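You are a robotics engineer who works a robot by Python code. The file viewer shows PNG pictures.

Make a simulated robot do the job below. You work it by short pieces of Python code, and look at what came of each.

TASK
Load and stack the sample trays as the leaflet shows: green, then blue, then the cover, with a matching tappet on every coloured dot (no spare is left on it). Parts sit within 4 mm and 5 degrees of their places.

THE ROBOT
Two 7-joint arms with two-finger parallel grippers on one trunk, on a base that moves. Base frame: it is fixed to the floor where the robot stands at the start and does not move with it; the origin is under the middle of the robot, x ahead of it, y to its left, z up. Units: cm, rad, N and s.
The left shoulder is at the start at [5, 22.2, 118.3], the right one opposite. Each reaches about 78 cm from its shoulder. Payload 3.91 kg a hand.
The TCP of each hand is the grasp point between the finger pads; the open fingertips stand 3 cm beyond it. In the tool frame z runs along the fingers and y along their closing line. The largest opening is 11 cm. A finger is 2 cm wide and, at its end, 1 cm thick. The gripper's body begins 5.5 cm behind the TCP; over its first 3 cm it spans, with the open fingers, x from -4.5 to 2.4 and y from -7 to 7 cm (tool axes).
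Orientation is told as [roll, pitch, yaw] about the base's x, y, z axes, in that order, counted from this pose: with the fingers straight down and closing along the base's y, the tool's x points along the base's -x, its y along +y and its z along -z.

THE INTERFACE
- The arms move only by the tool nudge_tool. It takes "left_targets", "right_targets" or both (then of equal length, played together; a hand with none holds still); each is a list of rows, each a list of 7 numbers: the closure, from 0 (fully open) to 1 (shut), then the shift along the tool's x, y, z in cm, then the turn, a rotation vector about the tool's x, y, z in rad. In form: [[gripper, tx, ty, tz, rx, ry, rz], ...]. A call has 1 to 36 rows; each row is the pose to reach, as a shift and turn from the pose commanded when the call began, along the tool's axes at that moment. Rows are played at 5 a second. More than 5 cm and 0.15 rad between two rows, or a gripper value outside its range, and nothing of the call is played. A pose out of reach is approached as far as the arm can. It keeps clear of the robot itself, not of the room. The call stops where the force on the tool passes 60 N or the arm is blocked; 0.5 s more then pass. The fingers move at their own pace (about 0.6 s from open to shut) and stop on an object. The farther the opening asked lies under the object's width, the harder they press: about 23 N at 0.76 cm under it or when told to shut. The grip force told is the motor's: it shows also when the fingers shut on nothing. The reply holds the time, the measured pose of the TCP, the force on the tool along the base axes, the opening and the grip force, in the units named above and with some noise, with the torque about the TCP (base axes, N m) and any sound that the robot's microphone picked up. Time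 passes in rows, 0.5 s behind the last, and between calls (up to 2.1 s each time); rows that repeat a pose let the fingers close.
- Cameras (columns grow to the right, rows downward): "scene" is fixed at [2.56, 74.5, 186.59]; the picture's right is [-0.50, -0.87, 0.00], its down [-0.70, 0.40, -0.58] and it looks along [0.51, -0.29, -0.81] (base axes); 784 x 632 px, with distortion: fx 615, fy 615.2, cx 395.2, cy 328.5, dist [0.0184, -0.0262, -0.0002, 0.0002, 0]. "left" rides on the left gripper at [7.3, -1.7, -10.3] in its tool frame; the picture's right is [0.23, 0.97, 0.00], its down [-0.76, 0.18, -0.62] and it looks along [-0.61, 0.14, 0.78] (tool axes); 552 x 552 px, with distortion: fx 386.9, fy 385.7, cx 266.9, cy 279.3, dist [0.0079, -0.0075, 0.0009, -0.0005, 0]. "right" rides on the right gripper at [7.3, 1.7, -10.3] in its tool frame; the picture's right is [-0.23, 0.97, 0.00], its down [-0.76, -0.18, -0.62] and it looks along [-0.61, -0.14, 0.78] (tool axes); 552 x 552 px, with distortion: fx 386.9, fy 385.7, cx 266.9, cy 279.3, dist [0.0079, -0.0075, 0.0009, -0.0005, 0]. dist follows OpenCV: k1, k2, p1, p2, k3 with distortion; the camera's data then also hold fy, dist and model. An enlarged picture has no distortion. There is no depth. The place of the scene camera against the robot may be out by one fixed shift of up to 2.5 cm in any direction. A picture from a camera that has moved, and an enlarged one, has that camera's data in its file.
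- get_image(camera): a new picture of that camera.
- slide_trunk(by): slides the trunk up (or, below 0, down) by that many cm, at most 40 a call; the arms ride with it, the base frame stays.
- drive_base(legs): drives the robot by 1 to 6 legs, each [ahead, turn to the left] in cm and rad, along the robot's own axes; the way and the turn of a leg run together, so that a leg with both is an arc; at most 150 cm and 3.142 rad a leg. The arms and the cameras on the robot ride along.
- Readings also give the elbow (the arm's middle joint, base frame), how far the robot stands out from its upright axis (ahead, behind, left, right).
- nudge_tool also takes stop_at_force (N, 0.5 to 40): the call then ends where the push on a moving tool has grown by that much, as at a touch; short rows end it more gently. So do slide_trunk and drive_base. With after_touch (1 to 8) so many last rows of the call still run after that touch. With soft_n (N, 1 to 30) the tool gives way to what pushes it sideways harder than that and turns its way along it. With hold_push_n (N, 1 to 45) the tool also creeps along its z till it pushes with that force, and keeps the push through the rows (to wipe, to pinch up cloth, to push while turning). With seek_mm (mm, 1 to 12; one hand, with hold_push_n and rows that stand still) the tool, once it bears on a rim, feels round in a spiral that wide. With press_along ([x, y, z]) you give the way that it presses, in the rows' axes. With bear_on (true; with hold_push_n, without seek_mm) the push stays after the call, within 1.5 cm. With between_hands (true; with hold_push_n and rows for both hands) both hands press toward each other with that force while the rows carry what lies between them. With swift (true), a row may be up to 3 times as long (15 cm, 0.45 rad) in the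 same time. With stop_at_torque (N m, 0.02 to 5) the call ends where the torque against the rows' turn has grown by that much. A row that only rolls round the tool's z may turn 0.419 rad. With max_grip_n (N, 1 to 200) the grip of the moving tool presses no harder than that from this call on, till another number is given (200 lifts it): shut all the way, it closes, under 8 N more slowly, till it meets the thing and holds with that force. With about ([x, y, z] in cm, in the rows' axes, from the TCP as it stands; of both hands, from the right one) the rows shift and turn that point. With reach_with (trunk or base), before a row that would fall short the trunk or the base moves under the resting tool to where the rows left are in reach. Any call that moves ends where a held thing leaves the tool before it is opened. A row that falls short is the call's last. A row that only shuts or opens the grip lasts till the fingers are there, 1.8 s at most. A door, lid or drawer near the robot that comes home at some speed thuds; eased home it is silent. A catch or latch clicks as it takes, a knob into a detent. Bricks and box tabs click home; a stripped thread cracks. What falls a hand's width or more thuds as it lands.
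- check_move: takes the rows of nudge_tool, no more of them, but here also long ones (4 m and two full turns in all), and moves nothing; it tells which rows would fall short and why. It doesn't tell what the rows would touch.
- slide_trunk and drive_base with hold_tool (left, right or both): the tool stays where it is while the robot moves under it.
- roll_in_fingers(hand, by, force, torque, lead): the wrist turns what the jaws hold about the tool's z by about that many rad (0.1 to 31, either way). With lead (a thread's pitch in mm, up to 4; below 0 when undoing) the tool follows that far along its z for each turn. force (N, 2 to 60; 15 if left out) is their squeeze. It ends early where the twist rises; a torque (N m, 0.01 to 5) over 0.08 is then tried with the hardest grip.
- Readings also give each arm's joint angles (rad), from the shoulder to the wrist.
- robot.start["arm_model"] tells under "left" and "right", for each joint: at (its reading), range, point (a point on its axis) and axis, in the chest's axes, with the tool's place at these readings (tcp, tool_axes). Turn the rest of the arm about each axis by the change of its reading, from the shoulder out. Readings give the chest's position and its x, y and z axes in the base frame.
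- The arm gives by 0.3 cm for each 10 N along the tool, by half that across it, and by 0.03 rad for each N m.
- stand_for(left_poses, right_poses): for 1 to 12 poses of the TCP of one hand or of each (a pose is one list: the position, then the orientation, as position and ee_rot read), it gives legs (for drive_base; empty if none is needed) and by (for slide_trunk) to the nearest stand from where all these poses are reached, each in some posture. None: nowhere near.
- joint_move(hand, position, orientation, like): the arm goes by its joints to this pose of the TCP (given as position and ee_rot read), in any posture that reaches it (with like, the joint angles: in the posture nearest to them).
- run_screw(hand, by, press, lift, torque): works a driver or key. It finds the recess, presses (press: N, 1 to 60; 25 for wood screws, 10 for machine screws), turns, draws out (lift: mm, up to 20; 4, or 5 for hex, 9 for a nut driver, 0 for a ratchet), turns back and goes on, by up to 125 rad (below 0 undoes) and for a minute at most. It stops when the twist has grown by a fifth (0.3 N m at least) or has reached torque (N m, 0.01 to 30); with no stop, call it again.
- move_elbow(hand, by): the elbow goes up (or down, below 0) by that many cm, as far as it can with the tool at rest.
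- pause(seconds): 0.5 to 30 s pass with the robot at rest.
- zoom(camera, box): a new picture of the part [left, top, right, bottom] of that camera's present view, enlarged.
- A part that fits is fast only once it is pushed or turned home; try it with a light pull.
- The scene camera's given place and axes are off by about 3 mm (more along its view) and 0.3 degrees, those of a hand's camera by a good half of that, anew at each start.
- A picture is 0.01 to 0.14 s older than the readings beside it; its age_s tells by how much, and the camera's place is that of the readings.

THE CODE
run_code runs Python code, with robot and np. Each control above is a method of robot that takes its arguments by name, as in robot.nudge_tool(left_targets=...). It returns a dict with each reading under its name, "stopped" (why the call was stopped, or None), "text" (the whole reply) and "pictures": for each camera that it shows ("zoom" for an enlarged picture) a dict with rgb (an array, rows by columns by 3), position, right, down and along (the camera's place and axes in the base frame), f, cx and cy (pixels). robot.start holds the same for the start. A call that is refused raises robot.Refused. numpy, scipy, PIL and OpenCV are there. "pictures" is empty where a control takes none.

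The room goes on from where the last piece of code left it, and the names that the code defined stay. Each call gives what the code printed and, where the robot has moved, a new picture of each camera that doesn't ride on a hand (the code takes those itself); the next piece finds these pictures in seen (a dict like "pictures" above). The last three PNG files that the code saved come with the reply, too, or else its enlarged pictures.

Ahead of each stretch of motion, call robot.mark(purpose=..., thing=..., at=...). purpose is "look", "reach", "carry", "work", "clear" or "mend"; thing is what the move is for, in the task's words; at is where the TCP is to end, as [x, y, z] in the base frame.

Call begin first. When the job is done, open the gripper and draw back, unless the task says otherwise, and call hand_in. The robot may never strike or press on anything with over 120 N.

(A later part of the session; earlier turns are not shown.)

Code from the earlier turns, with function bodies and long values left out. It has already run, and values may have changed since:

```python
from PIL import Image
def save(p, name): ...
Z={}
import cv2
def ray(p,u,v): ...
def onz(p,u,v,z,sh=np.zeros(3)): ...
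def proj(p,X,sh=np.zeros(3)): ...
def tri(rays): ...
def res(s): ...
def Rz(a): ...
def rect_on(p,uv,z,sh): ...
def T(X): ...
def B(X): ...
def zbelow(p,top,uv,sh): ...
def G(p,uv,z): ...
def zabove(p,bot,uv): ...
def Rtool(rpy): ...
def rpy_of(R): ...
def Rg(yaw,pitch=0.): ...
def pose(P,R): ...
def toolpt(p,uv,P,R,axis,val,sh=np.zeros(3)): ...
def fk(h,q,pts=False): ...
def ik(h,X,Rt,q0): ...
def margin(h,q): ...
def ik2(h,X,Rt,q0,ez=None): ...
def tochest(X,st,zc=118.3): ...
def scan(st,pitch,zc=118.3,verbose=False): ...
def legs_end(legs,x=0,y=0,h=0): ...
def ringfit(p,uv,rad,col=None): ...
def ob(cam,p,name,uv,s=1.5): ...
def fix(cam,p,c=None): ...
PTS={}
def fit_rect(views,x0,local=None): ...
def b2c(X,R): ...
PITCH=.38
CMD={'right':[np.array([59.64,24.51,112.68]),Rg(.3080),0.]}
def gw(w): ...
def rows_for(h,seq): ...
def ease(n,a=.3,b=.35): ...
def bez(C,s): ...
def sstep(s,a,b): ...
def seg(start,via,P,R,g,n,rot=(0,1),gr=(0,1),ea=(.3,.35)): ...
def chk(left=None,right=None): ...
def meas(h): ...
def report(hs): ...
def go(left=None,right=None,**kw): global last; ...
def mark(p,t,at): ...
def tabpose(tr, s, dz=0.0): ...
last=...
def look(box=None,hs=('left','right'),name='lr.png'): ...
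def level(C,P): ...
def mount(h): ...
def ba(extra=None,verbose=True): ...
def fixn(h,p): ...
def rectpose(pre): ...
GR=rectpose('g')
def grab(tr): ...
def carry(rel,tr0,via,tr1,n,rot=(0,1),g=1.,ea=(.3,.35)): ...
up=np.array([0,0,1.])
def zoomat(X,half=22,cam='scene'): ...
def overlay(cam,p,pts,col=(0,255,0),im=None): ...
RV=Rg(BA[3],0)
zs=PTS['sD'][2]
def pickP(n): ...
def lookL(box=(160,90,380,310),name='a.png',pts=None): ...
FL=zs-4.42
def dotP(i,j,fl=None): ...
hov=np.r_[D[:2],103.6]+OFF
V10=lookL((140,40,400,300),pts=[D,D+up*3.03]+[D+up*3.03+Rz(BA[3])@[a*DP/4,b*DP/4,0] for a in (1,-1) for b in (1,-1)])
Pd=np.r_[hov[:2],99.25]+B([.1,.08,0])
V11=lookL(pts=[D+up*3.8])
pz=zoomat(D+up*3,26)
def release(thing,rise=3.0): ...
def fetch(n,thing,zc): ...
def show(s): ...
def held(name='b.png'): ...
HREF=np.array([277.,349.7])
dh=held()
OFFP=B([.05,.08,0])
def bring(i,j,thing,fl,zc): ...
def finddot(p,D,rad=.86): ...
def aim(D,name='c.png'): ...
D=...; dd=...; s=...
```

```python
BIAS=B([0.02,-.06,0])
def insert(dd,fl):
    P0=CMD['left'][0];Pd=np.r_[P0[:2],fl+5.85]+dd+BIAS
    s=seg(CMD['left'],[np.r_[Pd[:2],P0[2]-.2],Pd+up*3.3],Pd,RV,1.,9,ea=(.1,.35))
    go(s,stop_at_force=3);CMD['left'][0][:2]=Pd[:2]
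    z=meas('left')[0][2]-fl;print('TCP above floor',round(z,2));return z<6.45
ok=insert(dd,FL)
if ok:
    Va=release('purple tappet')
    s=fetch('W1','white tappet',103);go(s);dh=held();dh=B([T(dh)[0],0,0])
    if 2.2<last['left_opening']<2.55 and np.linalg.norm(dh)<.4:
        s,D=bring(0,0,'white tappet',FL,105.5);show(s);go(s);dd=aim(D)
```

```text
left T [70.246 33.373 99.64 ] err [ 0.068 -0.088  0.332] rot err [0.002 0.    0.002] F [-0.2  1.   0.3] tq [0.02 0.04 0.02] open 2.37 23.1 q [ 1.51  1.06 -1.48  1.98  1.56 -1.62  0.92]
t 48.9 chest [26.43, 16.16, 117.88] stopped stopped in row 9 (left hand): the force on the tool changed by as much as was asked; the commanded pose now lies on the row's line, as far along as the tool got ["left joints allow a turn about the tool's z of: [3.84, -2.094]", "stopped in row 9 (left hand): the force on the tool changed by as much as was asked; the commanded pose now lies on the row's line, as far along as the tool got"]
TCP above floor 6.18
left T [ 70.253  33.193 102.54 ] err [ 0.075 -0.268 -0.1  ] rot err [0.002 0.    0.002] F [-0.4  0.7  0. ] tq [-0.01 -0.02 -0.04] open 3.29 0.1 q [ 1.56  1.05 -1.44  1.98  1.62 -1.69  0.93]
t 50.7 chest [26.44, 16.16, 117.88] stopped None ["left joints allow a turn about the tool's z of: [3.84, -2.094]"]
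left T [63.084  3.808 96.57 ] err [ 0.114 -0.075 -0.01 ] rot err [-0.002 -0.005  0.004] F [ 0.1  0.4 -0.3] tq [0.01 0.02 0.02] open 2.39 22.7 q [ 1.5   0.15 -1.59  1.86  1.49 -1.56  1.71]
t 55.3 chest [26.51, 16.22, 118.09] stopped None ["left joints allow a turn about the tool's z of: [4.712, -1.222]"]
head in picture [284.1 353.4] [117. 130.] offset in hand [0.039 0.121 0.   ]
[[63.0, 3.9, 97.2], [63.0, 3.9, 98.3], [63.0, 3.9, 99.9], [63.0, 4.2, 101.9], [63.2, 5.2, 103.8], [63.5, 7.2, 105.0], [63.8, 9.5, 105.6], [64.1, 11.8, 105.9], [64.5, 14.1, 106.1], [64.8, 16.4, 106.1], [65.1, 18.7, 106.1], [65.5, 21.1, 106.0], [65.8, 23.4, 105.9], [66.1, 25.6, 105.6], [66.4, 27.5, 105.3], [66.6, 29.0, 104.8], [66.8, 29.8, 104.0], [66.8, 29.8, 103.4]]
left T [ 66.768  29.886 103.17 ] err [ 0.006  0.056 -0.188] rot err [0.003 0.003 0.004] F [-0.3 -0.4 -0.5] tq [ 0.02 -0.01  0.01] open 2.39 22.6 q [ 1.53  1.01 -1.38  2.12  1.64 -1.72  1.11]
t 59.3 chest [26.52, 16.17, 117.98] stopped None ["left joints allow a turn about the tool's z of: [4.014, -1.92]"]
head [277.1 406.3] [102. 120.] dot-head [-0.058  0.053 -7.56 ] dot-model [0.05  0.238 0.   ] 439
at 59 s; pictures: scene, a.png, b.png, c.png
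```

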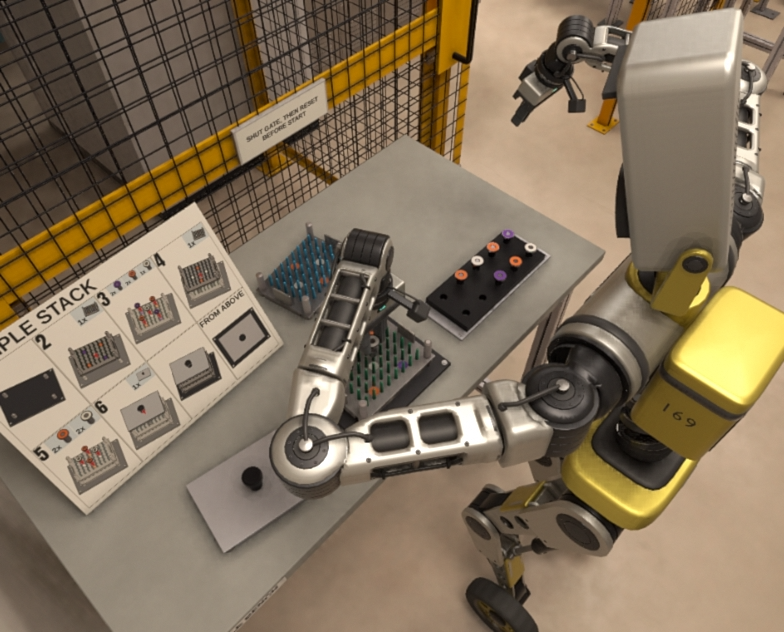

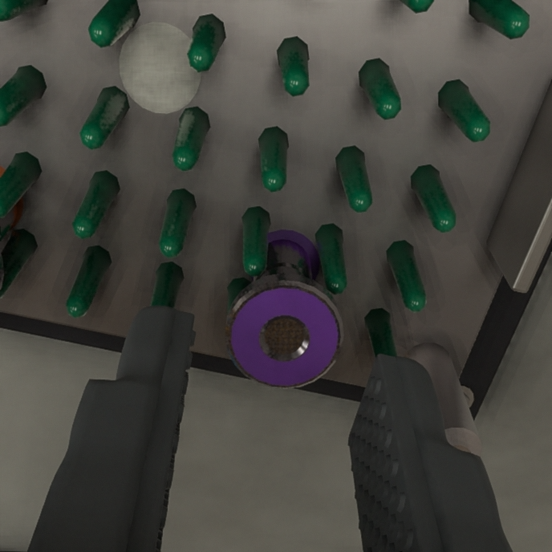

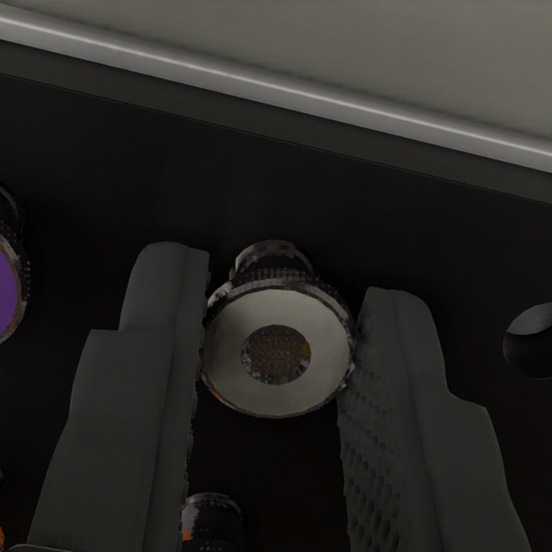

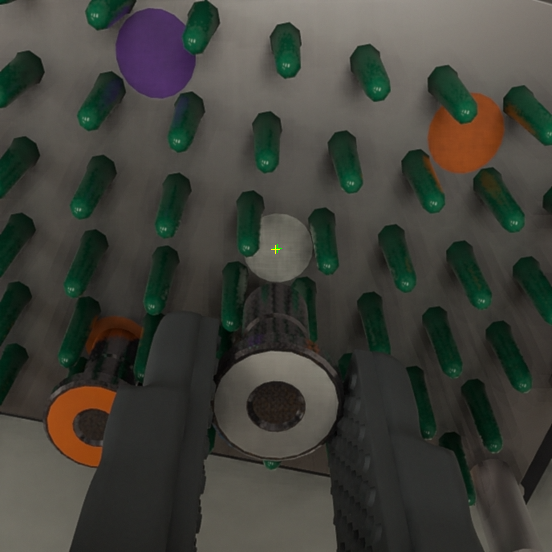

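```python
def cycle(prev,n,thing,i,j,fl,zf_,zc,flprev=None):
    global dd,dh,D
    if np.linalg.norm(dd)>.45: print('aim too far off');return
    if not insert(dd,fl if flprev is None else flprev): return
    release(prev)
    s=fetch(n,thing,zf_)
    t=robot.check_move(left_targets=rows_for('left',s))['text']
    if 'every row' not in t: print(t);return
    go(s);dh=held();dh=B([T(dh)[0],0,0])
    if 2.2<last['left_opening']<2.55 and np.linalg.norm(dh)<.4:
        s,D=bring(i,j,thing,fl,zc);go(s);dd=aim(D)
cycle('white tappet','O3','orange tappet',-1,1,FL,103,105.5)
```

```text
left T [66.769 29.854 99.59 ] err [0.044 0.031 0.282] rot err [0.003 0.003 0.004] F [-0.3  0.8 -0.3] tq [ 0.05  0.02 -0.03] open 2.39 22.9 q [ 1.48  1.02 -1.45  2.13  1.56 -1.64  1.1 ]
t 61.7 chest [26.56, 16.28, 117.94] stopped stopped in row 9 (left hand): the force on the tool changed by as much as was asked; the commanded pose now lies on the row's line, as far along as the tool got ["left joints allow a turn about the tool's z of: [4.014, -1.92]", "stopped in row 9 (left hand): the force on the tool changed by as much as was asked; the commanded pose now lies on the row's line, as far along as the tool got"]
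TCP above floor 6.13
left T [ 66.768  29.75  102.69 ] err [ 0.043 -0.074  0.1  ] rot err [0.003 0.001 0.004] F [-0.3 -0.9 -0.6] tq [-0.03  0.01  0.  ] open 3.28 0.0 q [ 1.54  1.02 -1.4   2.13  1.64 -1.71  1.11]
t 63.3 chest [26.55, 16.27, 117.94] stopped None ["left joints allow a turn about the tool's z of: [4.014, -1.92]"]
left T [68.59  3.84 96.72] err [ 0.029 -0.058  0.14 ] rot err [0.001 0.001 0.004] F [-0.1 -0.4  1.4] tq [-0.    0.02  0.02] open 2.39 22.6 q [ 1.5   0.14 -1.57  1.65  1.5  -1.57  1.51]
t 67.6 chest [26.56, 16.27, 117.92] stopped None ["left joints allow a turn about the tool's z of: [4.363, -1.571]"]
head in picture [277.4 343. ] [127. 136.] offset in hand [-0.116 -0.022  0.   ]
left T [ 63.328  33.381 103.41 ] err [-0.    -0.012  0.052] rot err [0.001 0.001 0.004] F [-0.   0.3 -0.9] tq [-0.01  0.01  0.  ] open 2.39 23.0 q [ 1.54  1.2  -1.35  2.25  1.68 -1.73  1.06]
t 72.0 chest [26.56, 16.3, 117.65] stopped None ["left joints allow a turn about the tool's z of: [4.014, -1.92]"]
head [278.5 395.7] [109. 118.] dot-head [-0.023  0.002 -7.56 ] dot-model [0.1   0.038 0.   ] 0
at 72 s; pictures: scene, a.png, b.png, c.png
```

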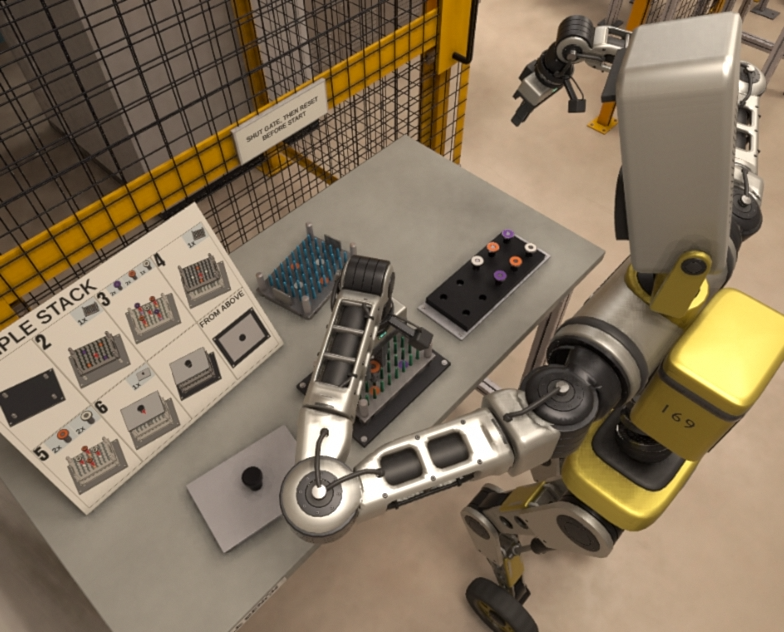

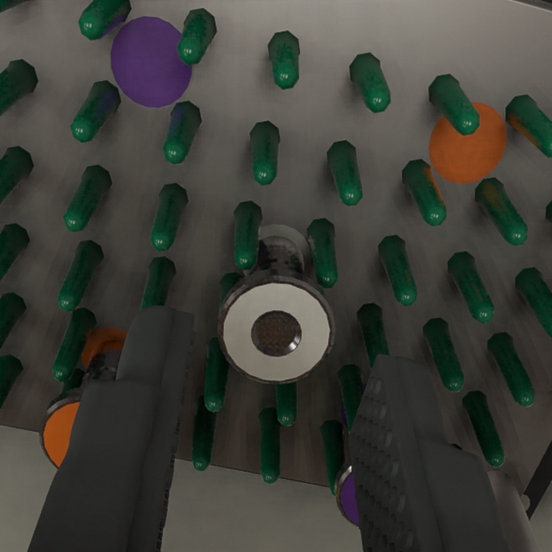

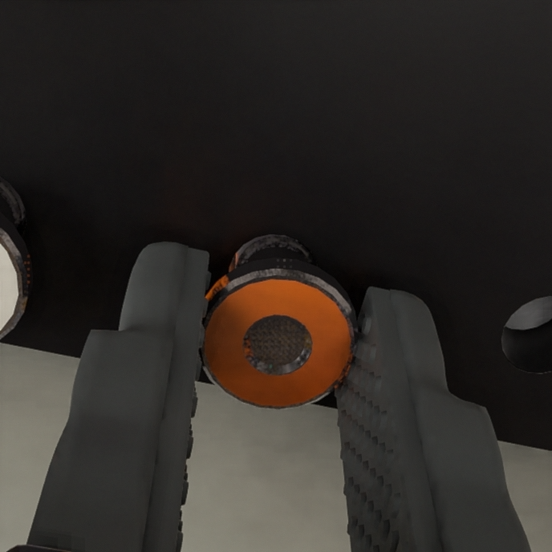

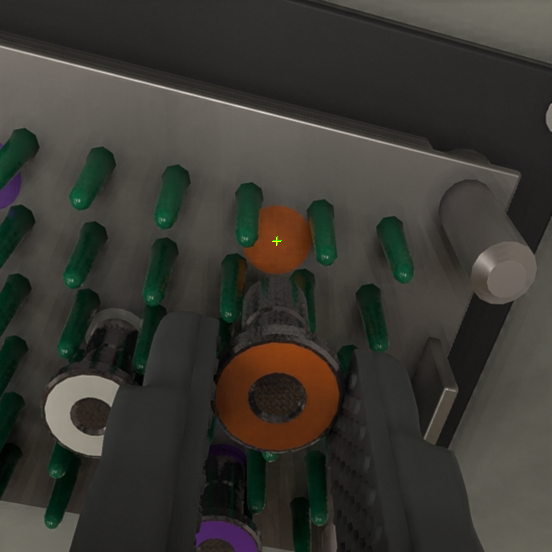

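```python
cycle('orange tappet','P1','purple tappet',-1,-1,FL,103,105.8)
```

```text
left T [63.308 33.314 99.77 ] err [-0.018 -0.021  0.462] rot err [ 0.003 -0.001  0.004] F [-0.1 -0.3  1. ] tq [ 0.01  0.02 -0.03] open 2.39 22.9 q [ 1.46  1.2  -1.4   2.26  1.58 -1.65  1.05]
t 74.4 chest [26.55, 16.29, 117.65] stopped stopped in row 9 (left hand): the force on the tool changed by as much as was asked; the commanded pose now lies on the row's line, as far along as the tool got ["left joints allow a turn about the tool's z of: [4.014, -1.92]", "stopped in row 9 (left hand): the force on the tool changed by as much as was asked; the commanded pose now lies on the row's line, as far along as the tool got"]
TCP above floor 6.31
left T [ 63.322  33.393 102.7  ] err [-0.004  0.059 -0.07 ] rot err [ 0.003 -0.001  0.004] F [0.9 0.7 0.8] tq [-0.02  0.01 -0.03] open 3.27 0.1 q [ 1.52  1.2  -1.35  2.25  1.66 -1.72  1.06]
t 76.1 chest [26.56, 16.29, 117.65] stopped None ["left joints allow a turn about the tool's z of: [4.014, -1.92]"]
left T [62.946 -0.996 96.5  ] err [ 0.    0.07 -0.08] rot err [ 0.002  0.001 -0.005] F [0.7 0.2 0.7] tq [ 0.03 -0.02  0.01] open 2.38 23.4 q [ 1.5  -0.01 -1.57  1.7   1.51 -1.59  1.7 ]
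t 80.8 chest [26.46, 16.4, 117.3] stopped None ["left joints allow a turn about the tool's z of: [4.712, -1.396]"]
head in picture [283.4 352.9] [119. 130.] offset in hand [0.033 0.108 0.   ]
left T [ 63.078  26.423 103.13 ] err [-0.129  0.181 -0.228] rot err [ 0.002  0.001 -0.005] F [-0.2 -0.  -0.9] tq [-0.01  0.    0.02] open 2.38 22.9 q [ 1.54  0.95 -1.38  2.25  1.67 -1.72  1.3 ]
t 85.0 chest [26.54, 16.38, 118.04] stopped None ["left joints allow a turn about the tool's z of: [4.189, -1.745]"]
head [275.6 406. ] [109. 123.] dot-head [-0.08  -0.085 -7.56 ] dot-model [0.017 0.033 0.   ] 11
at 85 s; pictures: scene, a.png, b.png, c.png
```

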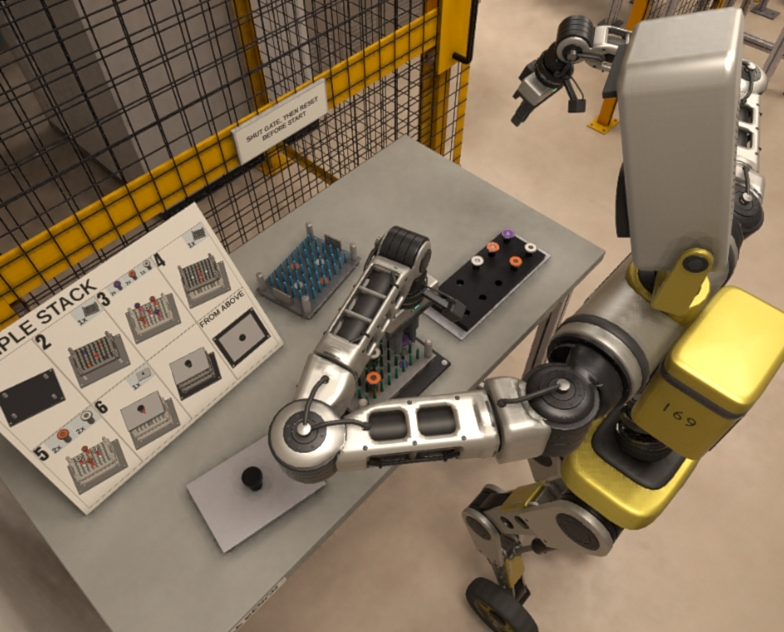

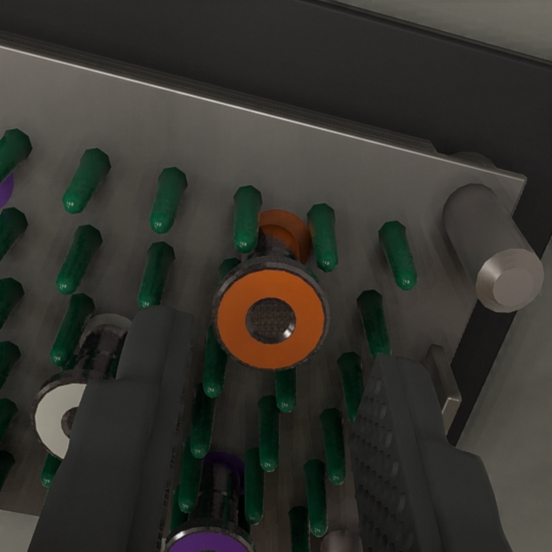

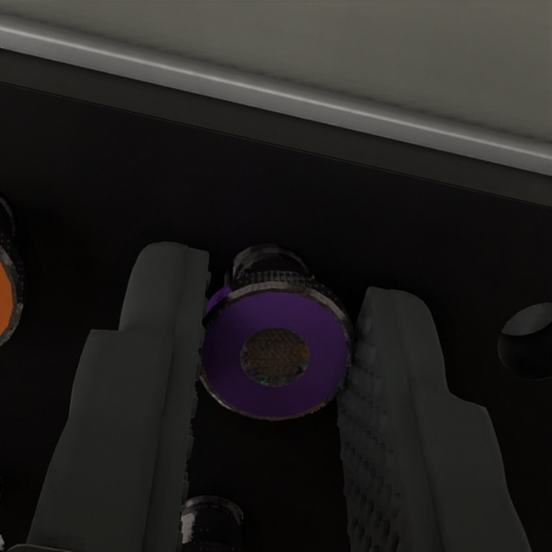

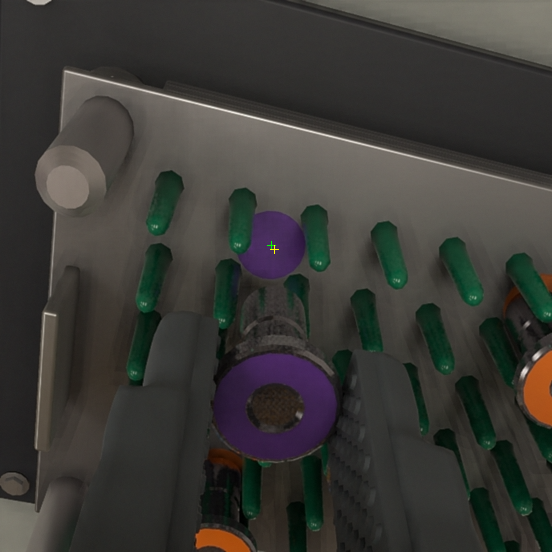

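```python
BIAS=B([0.03,-.01,0])
if insert(dd,FL):
    release('purple tappet')
BL=rectpose('b');GR2=rectpose('g');print(T(BL[:3]),BL[3],T(GR2[:3]),'green was',T(GR[:3]))
Rb=Rg(BL[3],PITCH)
# same hand offsets as on the green tray (measured in the present fit)
relL_=np.array([-.80,8.52,0]);relR_=np.array([-.80,-8.28,0])
PL=np.r_[BL[:2],99.05]+Rz(BL[3])@relL_;PR=np.r_[BL[:2],99.05]+Rz(BL[3])@relR_
P0=CMD['left'][0]
sl=seg(CMD['left'],[P0+up*3+B([3,0,0]),B([84,30,107]),PL+up*4],PL,Rb,gw(.95),15,gr=(0,.6),rot=(0.05,.85))
sr=seg(CMD['right'],[B([88,-5,109]),PR+up*6],PR,Rb,gw(.95),15,rot=(0,.85))
print([round(float(np.linalg.norm(x[0]-y[0])),1) for x,y in zip(sl,sr)]);show(sl);show(sr);chk(sl,sr)
```

```text
left T [63.101 26.092 99.58 ] err [-0.056 -0.056  0.272] rot err [ 0.002  0.001 -0.005] F [-1.   0.2  0.1] tq [0.02 0.03 0.02] open 2.38 22.9 q [ 1.46  0.95 -1.43  2.27  1.56 -1.66  1.3 ]
t 87.4 chest [26.53, 16.38, 118.04] stopped stopped in row 9 (left hand): the force on the tool changed by as much as was asked; the commanded pose now lies on the row's line, as far along as the tool got ["left joints allow a turn about the tool's z of: [4.189, -1.571]", "stopped in row 9 (left hand): the force on the tool changed by as much as was asked; the commanded pose now lies on the row's line, as far along as the tool got"]
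TCP above floor 6.12
left T [ 63.128  26.146 102.64 ] err [-0.029 -0.002  0.06 ] rot err [ 0.002  0.001 -0.005] F [-0.5  0.4  0.2] tq [ 0.03 -0.01  0.01] open 3.29 0.0 q [ 1.52  0.94 -1.37  2.26  1.65 -1.71  1.31]
t 89.1 chest [26.54, 16.39, 118.04] stopped None ["left joints allow a turn about the tool's z of: [4.189, -1.571]"]
[92.431 21.968 95.543] 0.5026820790009382 [93.547 -0.532 95.543] green was [93.705 -0.526 95.426]
[55.9, 53.7, 50.7, 47.3, 43.9, 40.5, 37.1, 33.6, 30.2, 26.8, 23.5, 20.4, 18.2, 17.0, 16.8]
[[63.8, 26.2, 103.1], [65.2, 26.4, 103.7], [67.2, 26.7, 104.3], [69.5, 27.0, 104.7], [71.9, 27.5, 105.0], [74.3, 27.9, 105.1], [76.7, 28.3, 105.1], [79.1, 28.7, 105.0], [81.5, 29.1, 104.7], [83.8, 29.4, 104.2], [86.1, 29.7, 103.4], [88.1, 30.0, 102.3], [89.4, 30.1, 101.0], [89.9, 30.2, 99.7], [89.9, 30.2, 99.1]]
[[80.4, -26.8, 109.0], [81.2, -24.6, 109.0], [82.2, -21.5, 108.9], [83.4, -18.0, 108.7], [84.6, -14.4, 108.5], [85.8, -10.8, 108.2], [86.9, -7.2, 107.8], [88.1, -3.7, 107.3], [89.2, -0.1, 106.6], [90.3, 3.4, 105.8], [91.3, 6.9, 104.7], [92.2, 10.0, 103.4], [92.9, 12.3, 101.8], [93.3, 13.5, 100.1], [93.3, 13.7, 99.1]]
left_targets 15 max step 2.44 0.043
right_targets 15 max step 3.79 0.019
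every row is in reach
at 89 s; pictures: scene, a.png
```

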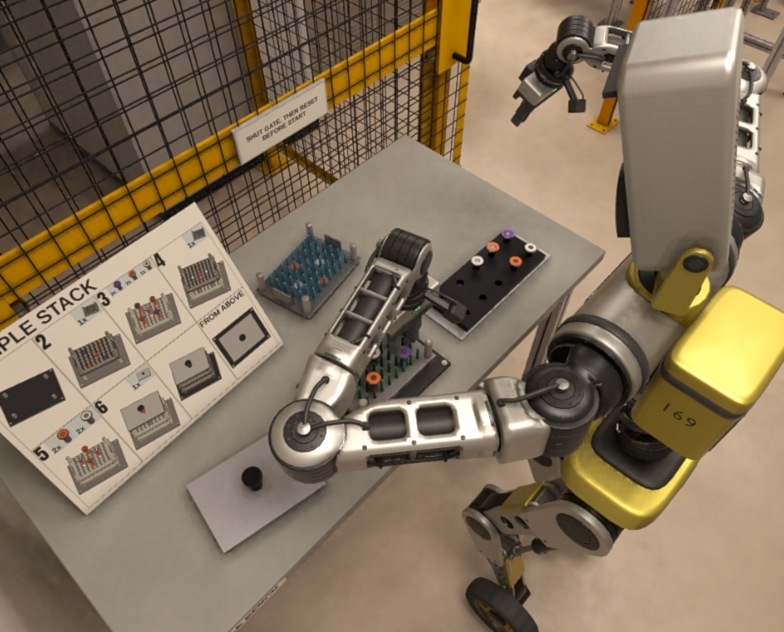

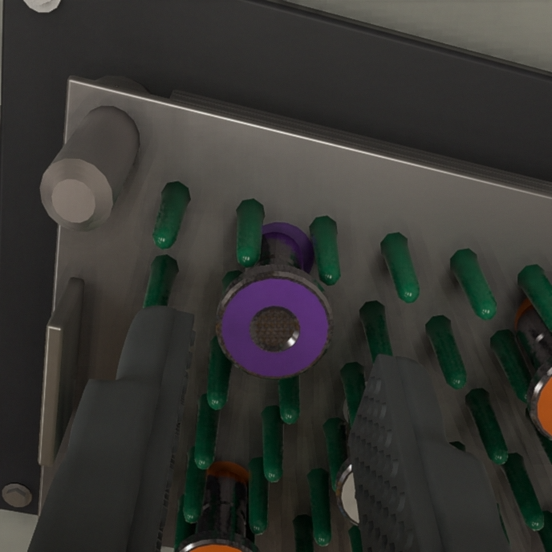

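```python
mark('reach','blue tray',PL-up*4)
go(sl,sr)
V12=look([126,60,426,360],name='b.png')
V12f=look(name='a.png')
Z['gs2']=robot.zoom(camera='scene',box=[295,290,455,440])['pictures']['zoom']
Image.fromarray(overlay('scene',Z['gs2'],[dotP(i,j)+up*3.8 for i,j in [(1,1),(1,-1),(-1,1),(-1,-1),(0,0)]])).save('c.png')
```

```text
left T [90.177 30.222 99.   ] err [ 0.241  0.069 -0.05 ] rot err [-0.     0.005 -0.   ] F [-0.6 -0.6  0.3] tq [0.03 0.01 0.  ] open 0.95 0.0 q [ 1.46  0.63 -1.45  1.35  1.17 -1.38  0.93]
right T [93.118 13.869 99.03 ] err [-0.192  0.173 -0.02 ] rot err [ 0.005 -0.     0.002] F [-0.1  0.   0.1] tq [ 0.01 -0.   -0.02] open 0.99 0.2 q [ 1.57 -0.22 -1.67  0.52 -1.69  1.19 -2.56]
t 92.5 chest [26.59, 16.25, 118.34] stopped None ["left joints allow a turn about the tool's z of: [4.014, -2.094]", "right joints allow a turn about the tool's z of: [5.585, -0.349]"]
at 93 s; pictures: scene, b.png, a.png, c.png
```

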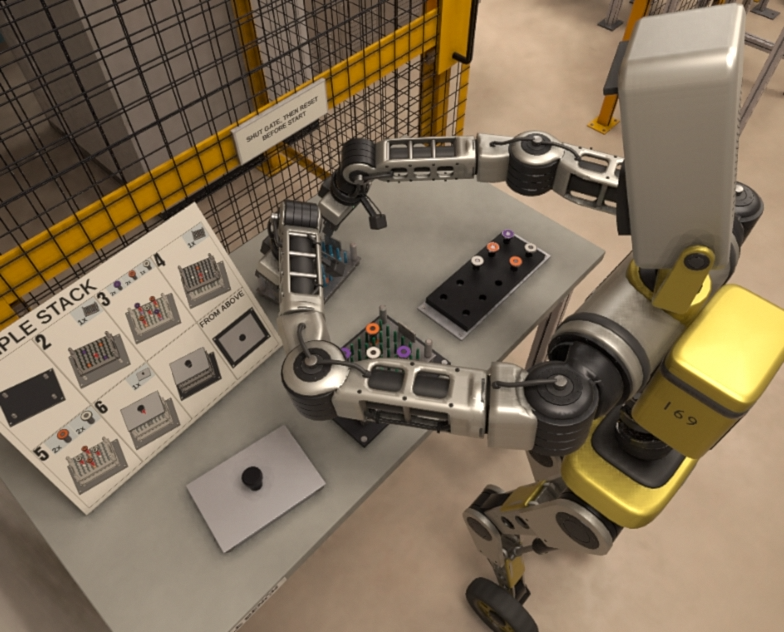

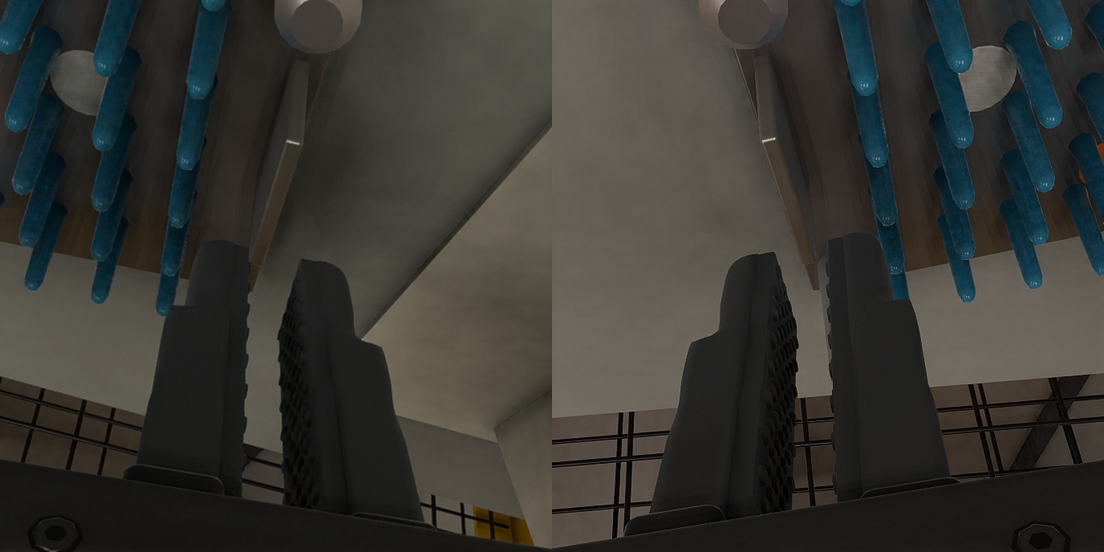

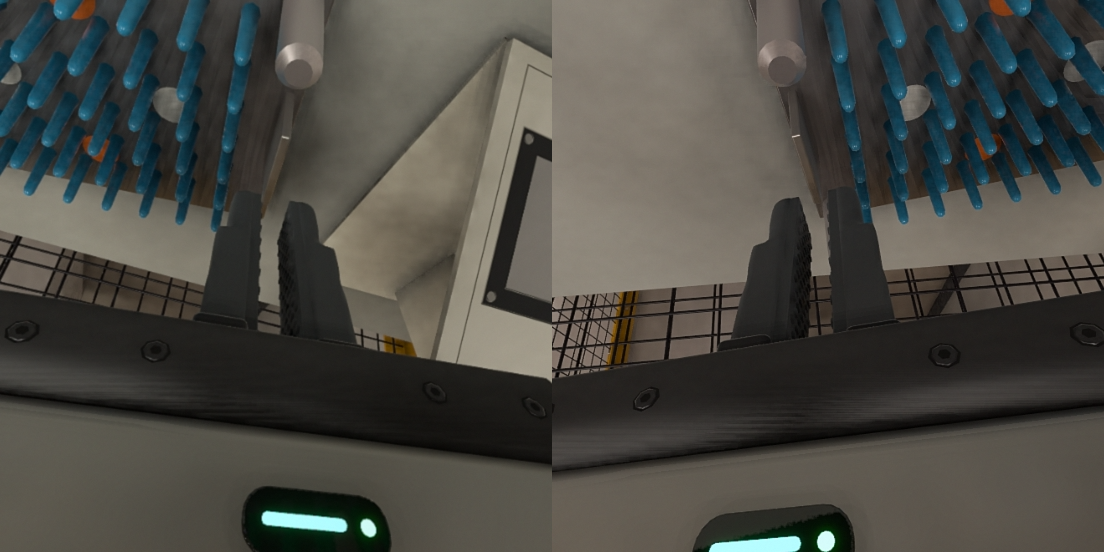

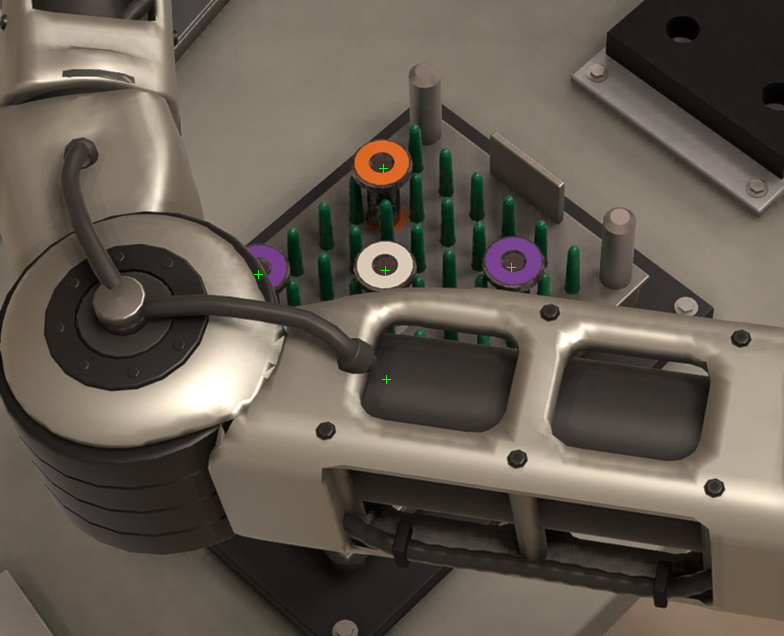

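```python
pz2=zoomat(dotP(1,-1)+up*2,18)
Image.fromarray(overlay('scene',pz2,[dotP(1,-1)+up*z for z in (0,3.8,4.2)])).save('a.png')
ps=fix('scene',Z['gs2'])
print('posts',T(onz(ps,423,72,zs)-PTS['A']),T(onz(ps,619,217,zs)-PTS['B']))
for (i,j),uv in (((1,-1),(382,162)),((0,0),(384,265)),((-1,-1),(513,261))):
    c,ax=ringfit(Z['gs2'],uv,26);print(c,[T(onz(ps,*c,FL+L)-dotP(i,j))[:2] for L in (3.8,4.0,4.2)])
# hand-relative comparison with the green hover
for h,g,b in (('left',[(321,36),(296,149)],[(317,23),(292,143)]),('right',[(211,18),(231,138)],[(191,21),(217,141)])):
    p=fix(h,V12[h])
    print(h,[((onz(p,*y,z)-onz(p,*x,z))@Rz(BL[3])).round(2).tolist() for x,y,z in zip(g,b,(95.54,93.92))])
```

```text
posts [ 0.033 -0.019  4.774] [ 0.022 -0.059  4.77 ]
(381.300048828125, 162.14498901367188) [array([ 0.245, -0.159]), array([ 0.139, -0.06 ]), array([0.034, 0.038])]
(384.4466857910156, 264.4680480957031) [array([ 0.201, -0.197]), array([ 0.104, -0.106]), array([ 0.007, -0.016])]
(513.1697998046875, 260.6576232910156) [array([ 0.121, -0.273]), array([ 0.033, -0.174]), array([-0.056, -0.075])]
left [[-0.18, -0.12, 0.0], [-0.12, -0.12, 0.0]]
right [[-0.03, -0.3, 0.0], [-0.01, -0.3, 0.0]]
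at 93 s; pictures: a.png
```

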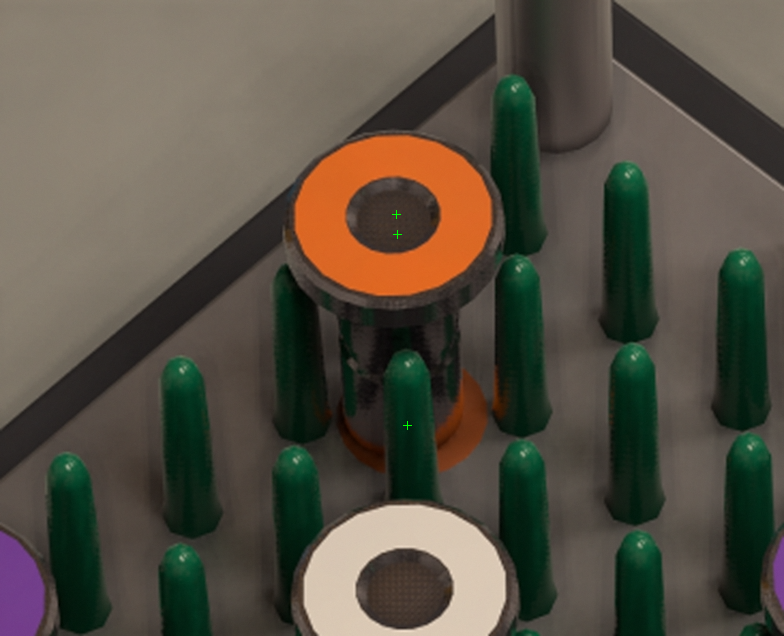

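```python
Rt=Rz(BL[3])
PL=CMD['left'][0]+Rt@[.15,.02,-4.0];PR=CMD['right'][0]+Rt@[.28,-.32,-4.0]
sl=seg(CMD['left'],[PL+[0,0,3.7],PL+[0,0,3]],PL,Rb,gw(.95),8);sr=seg(CMD['right'],[PR+[0,0,3.7],PR+[0,0,3]],PR,Rb,gw(.95),8)
t=robot.check_move(left_targets=rows_for('left',sl),right_targets=rows_for('right',sr))['text'];print(t)
if 'every row' in t:
    go(sl,sr,stop_at_force=6)
    if not last['stopped']:
        go([(PL,Rb,1.)]*2,[(PR,Rb,1.)]*2)
V13=look(name='b.png')
```

```text
every row is in reach
left T [90.105 30.161 94.94 ] err [ 0.026 -0.043 -0.11 ] rot err [-0.001  0.003 -0.001] F [ 0.8  0.7 -0.4] tq [ 0.01 -0.01 -0.01] open 0.95 0.1 q [ 1.39  0.61 -1.47  1.32  1.13 -1.3   0.94]
right T [93.559 13.638 95.17 ] err [-0.089  0.199  0.12 ] rot err [ 0.005 -0.     0.002] F [-0.5  0.1 -0.3] tq [-0.03 -0.   -0.01] open 0.99 0.1 q [ 1.49 -0.26 -1.69  0.42 -1.7   1.12 -2.61]
t 94.8 chest [26.59, 16.27, 118.34] stopped None ["left joints allow a turn about the tool's z of: [4.014, -2.094]", "right joints allow a turn about the tool's z of: [5.585, -0.349]"]
left T [90.074 29.992 95.02 ] err [-0.005 -0.211 -0.03 ] rot err [-0.001  0.003 -0.001] F [ 0.3 -3.5 -0.5] tq [0.03 0.02 0.02] open 0.37 23.1 q [ 1.39  0.61 -1.47  1.32  1.13 -1.3   0.94]
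right T [93.4  13.53 95.1 ] err [-0.248  0.091  0.05 ] rot err [ 0.004 -0.     0.002] F [-0.7  3.1  0.5] tq [-0.08  0.04 -0.09] open 0.37 23.0 q [ 1.49 -0.26 -1.69  0.43 -1.7   1.12 -2.59]
t 95.5 chest [26.58, 16.25, 118.34] stopped None ["left joints allow a turn about the tool's z of: [4.014, -2.094]", "right joints allow a turn about the tool's z of: [5.585, -0.349]"]
at 96 s; pictures: scene, b.png
```

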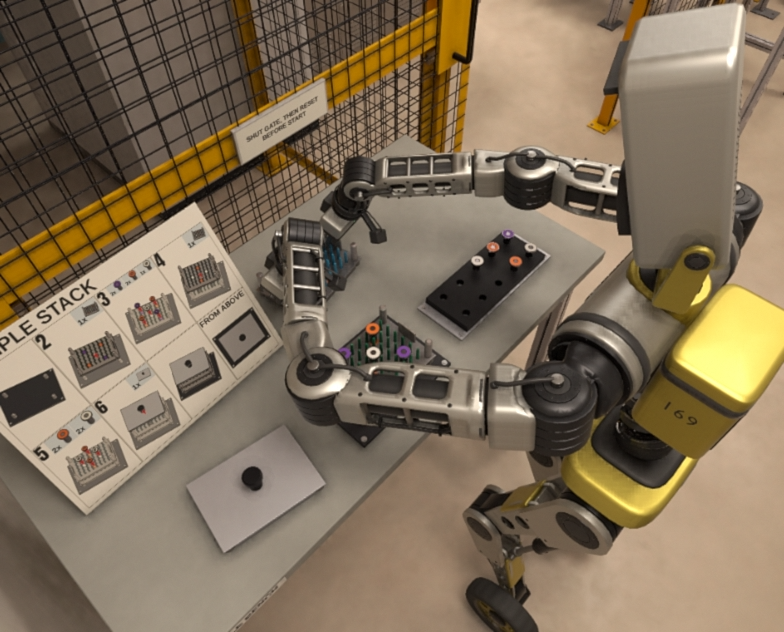

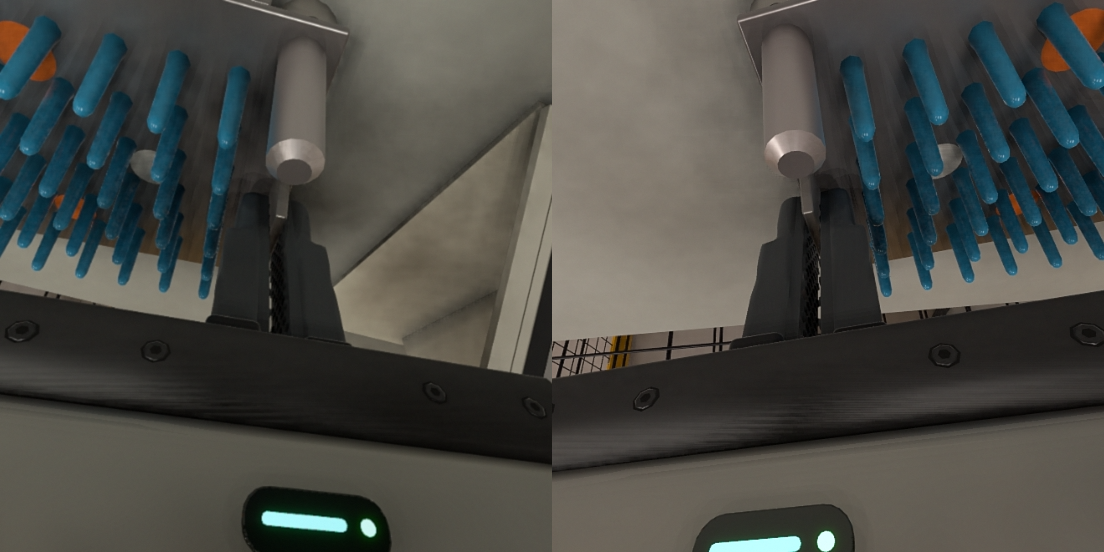

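```python
mid=(CMD['left'][0]+CMD['right'][0])/2;TB=np.r_[mid,BL[3]]
REL=grab(TB);REL['left'][0][1]-=.05;REL['right'][0][1]+=.05
HOV=np.r_[mid+B([-25.825,7.98,0]),BL[3]-.199];HOV[2]=104.55
(sl,sr),S=carry(REL,TB,[mid+up*9,mid+up*13,mid+up*13+B([-8,1,0]),HOV[:3]+up*3.5,HOV[:3]+up*3],HOV,26,rot=(.25,.85),ea=(.35,.35))
show(S)
t=robot.check_move(left_targets=rows_for('left',sl),right_targets=rows_for('right',sr))['text'];print(t)
```

```text
[[91.9, 21.8, 95.4], [91.9, 21.8, 96.1], [91.9, 21.8, 97.1], [91.8, 21.8, 98.3], [91.7, 21.8, 99.7], [91.5, 21.9, 101.2], [90.9, 22.0, 102.8], [89.9, 22.2, 104.2], [88.6, 22.6, 105.3], [87.0, 23.0, 106.0], [85.4, 23.4, 106.6], [83.7, 23.9, 106.9], [82.1, 24.4, 107.2], [80.4, 24.9, 107.4], [78.7, 25.4, 107.5], [77.0, 26.0, 107.6], [75.3, 26.5, 107.6], [73.7, 27.1, 107.6], [72.0, 27.7, 107.5], [70.4, 28.2, 107.4], [69.0, 28.7, 107.2], [67.7, 29.2, 106.8], [66.7, 29.6, 106.4], [66.1, 29.8, 105.6], [66.0, 29.8, 104.9], [66.0, 29.8, 104.6]]
every row is in reach
at 96 s; pictures: scene
```

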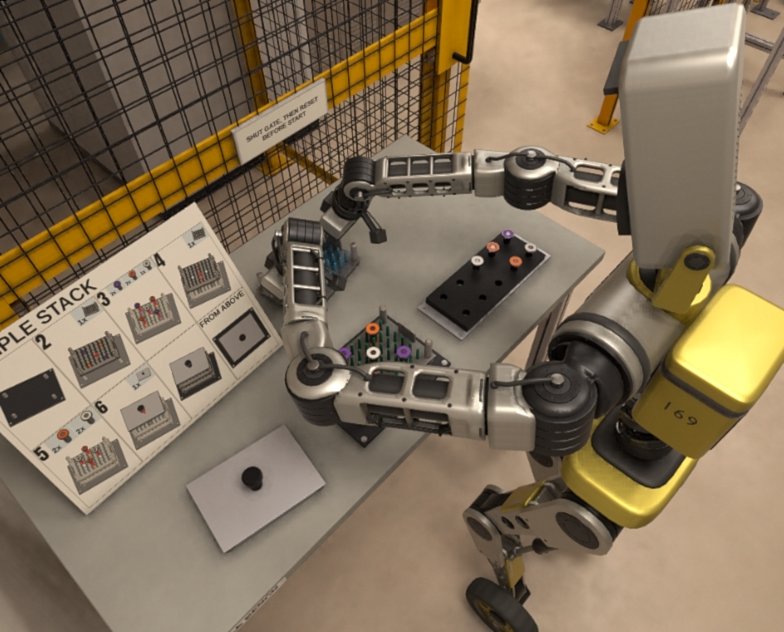

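```python
mark('carry','blue tray',sl[-1][0]-up*2.4)
go(sl,sr)
V14=look(name='b.png')
Z['h2']=robot.zoom(camera='scene',box=[290,270,460,440])['pictures']['zoom']
zh=HOV[2]+.48
Image.fromarray(overlay('scene',Z['h2'],[np.r_[PTS[k][:2],z] for k in 'ABCD' for z in (zs,zh)])).save('c.png')
pz=zoomat(PTS['B']+up*8,30)
Image.fromarray(overlay('scene',pz,[np.r_[PTS['B'][:2],z] for z in (zs,zh,zh-4.42)])).save('a.png')
```

```text
left T [ 65.833  38.153 104.49 ] err [-0.113 -0.168 -0.06 ] rot err [-0.    -0.    -0.001] F [ 0.1 -4.2 -2.9] tq [0.03 0.01 0.05] open 0.37 23.2 q [ 1.42  1.47 -1.27  2.38  1.38 -1.45  0.91]
right T [ 65.935  21.319 104.7  ] err [-0.196  0.038  0.15 ] rot err [0.004 0.003 0.002] F [-0.   3.6 -1.7] tq [0.05 0.   0.02] open 0.37 23.4 q [ 1.82 -0.18 -1.66  1.64 -1.7   1.52 -1.32]
t 101.1 chest [26.5, 16.27, 118.74] stopped None ["left joints allow a turn about the tool's z of: [3.84, -2.094]", "right joints allow a turn about the tool's z of: [4.538, -1.571]"]
at 101 s; pictures: scene, b.png, c.png, a.png
```

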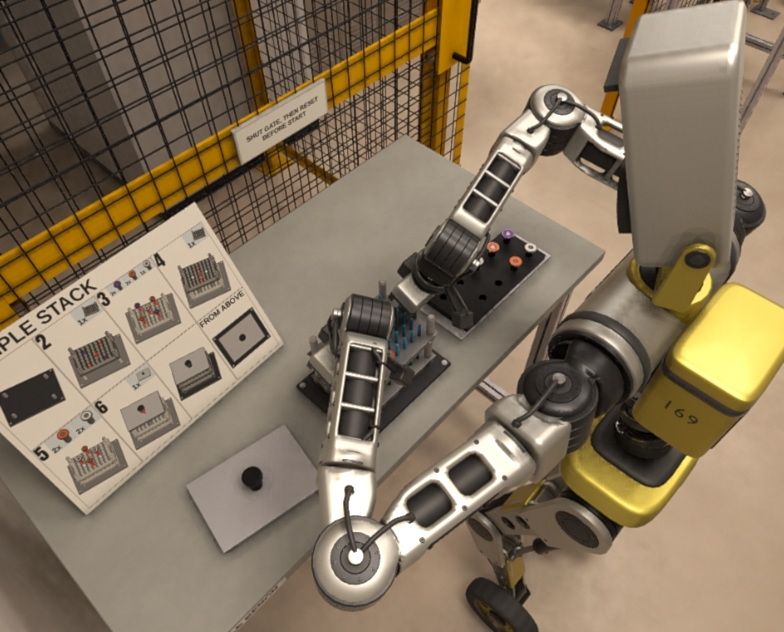

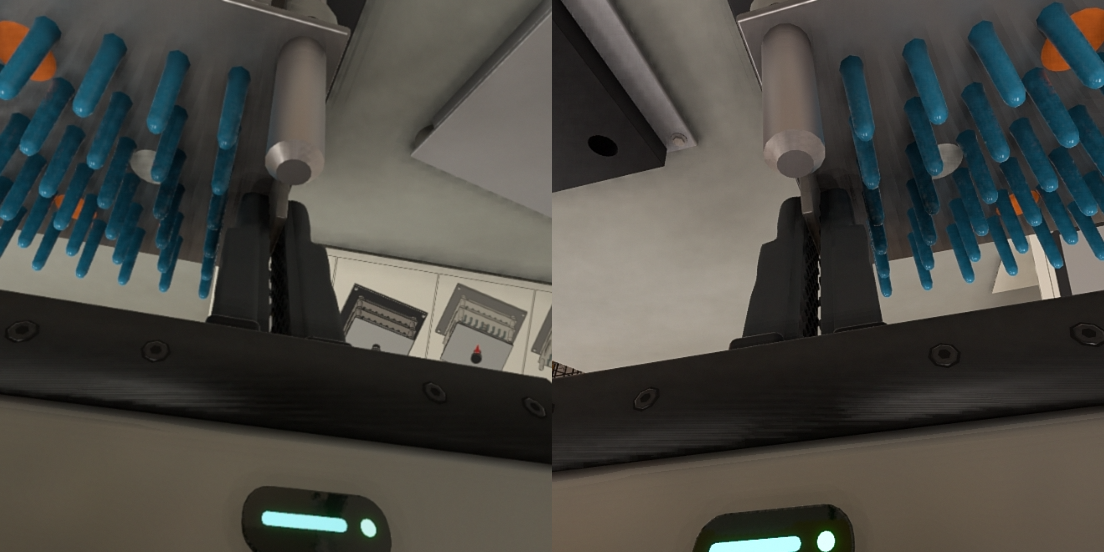

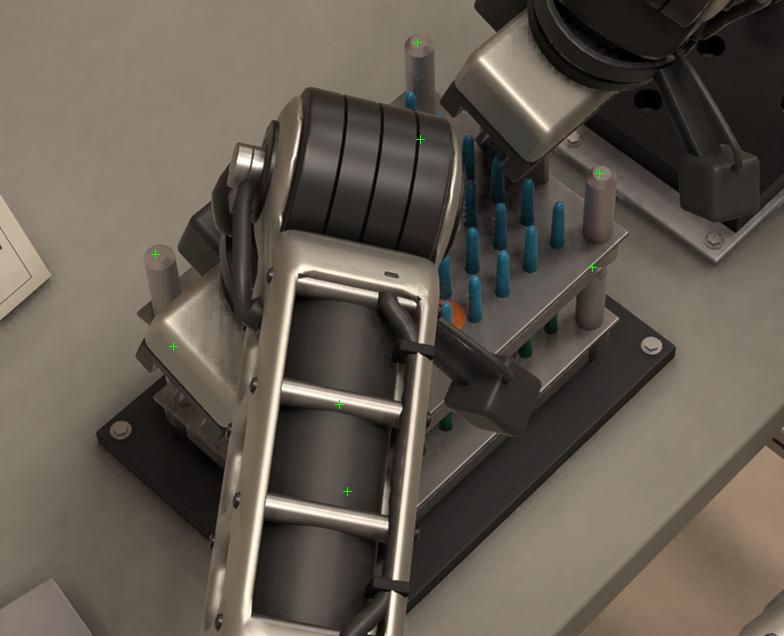

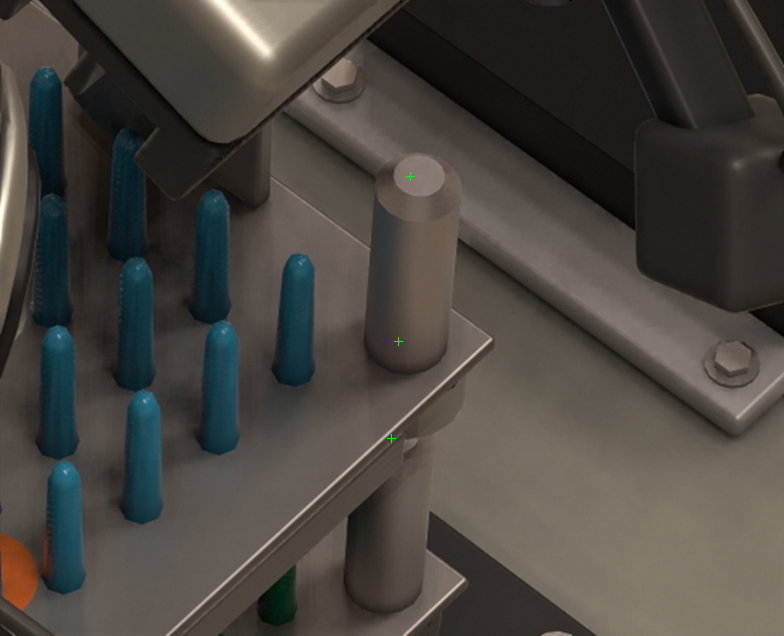

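```python
REL['left'][0][1]-=.04;REL['right'][0][1]+=.04
T1=HOV.copy();T1[:3]+=B([.09,.08,-2.9])
(sl,sr),S=carry(REL,HOV,[T1[:3]+up*2.7,T1[:3]+up*2.4],T1,11,ea=(.1,.3))
go(sl,sr,stop_at_force=5)
zl,zr=meas('left')[0][2],meas('right')[0][2];print('z',zl,zr,'expected',97.455+4.77-.08)
pz=zoomat(PTS['B']+up*7,30)
Image.fromarray(overlay('scene',pz,[np.r_[PTS['B'][:2],z] for z in (zs,zs+4.77)])).save('a.png')
```

```text
left T [ 66.079  38.339 102.09 ] err [ 0.043 -0.022  0.44 ] rot err [-0.001 -0.002 -0.   ] F [-0.6 -1.1 -0.7] tq [-0.01  0.06  0.08] open 0.37 23.2 q [ 1.36  1.48 -1.31  2.38  1.3  -1.39  0.92]
right T [ 66.077  21.474 102.2  ] err [-0.144  0.072  0.55 ] rot err [0.002 0.005 0.001] F [ 0.1  2.1 -1.2] tq [-0.04  0.08  0.01] open 0.37 23.2 q [ 1.78 -0.19 -1.7   1.63 -1.74  1.48 -1.3 ]
t 103.9 chest [26.47, 16.26, 118.72] stopped stopped in row 11 (left hand): the force on the tool changed by as much as was asked; the commanded pose now lies on the row's line, as far along as the tool got ["left joints allow a turn about the tool's z of: [3.84, -2.094]", "right joints allow a turn about the tool's z of: [4.538, -1.571]", "stopped in row 11 (left hand): the force on the tool changed by as much as was asked; the commanded pose now lies on the row's line, as far along as the tool got"]
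z 102.09 102.2 expected 102.145
at 104 s; pictures: scene, a.png
```

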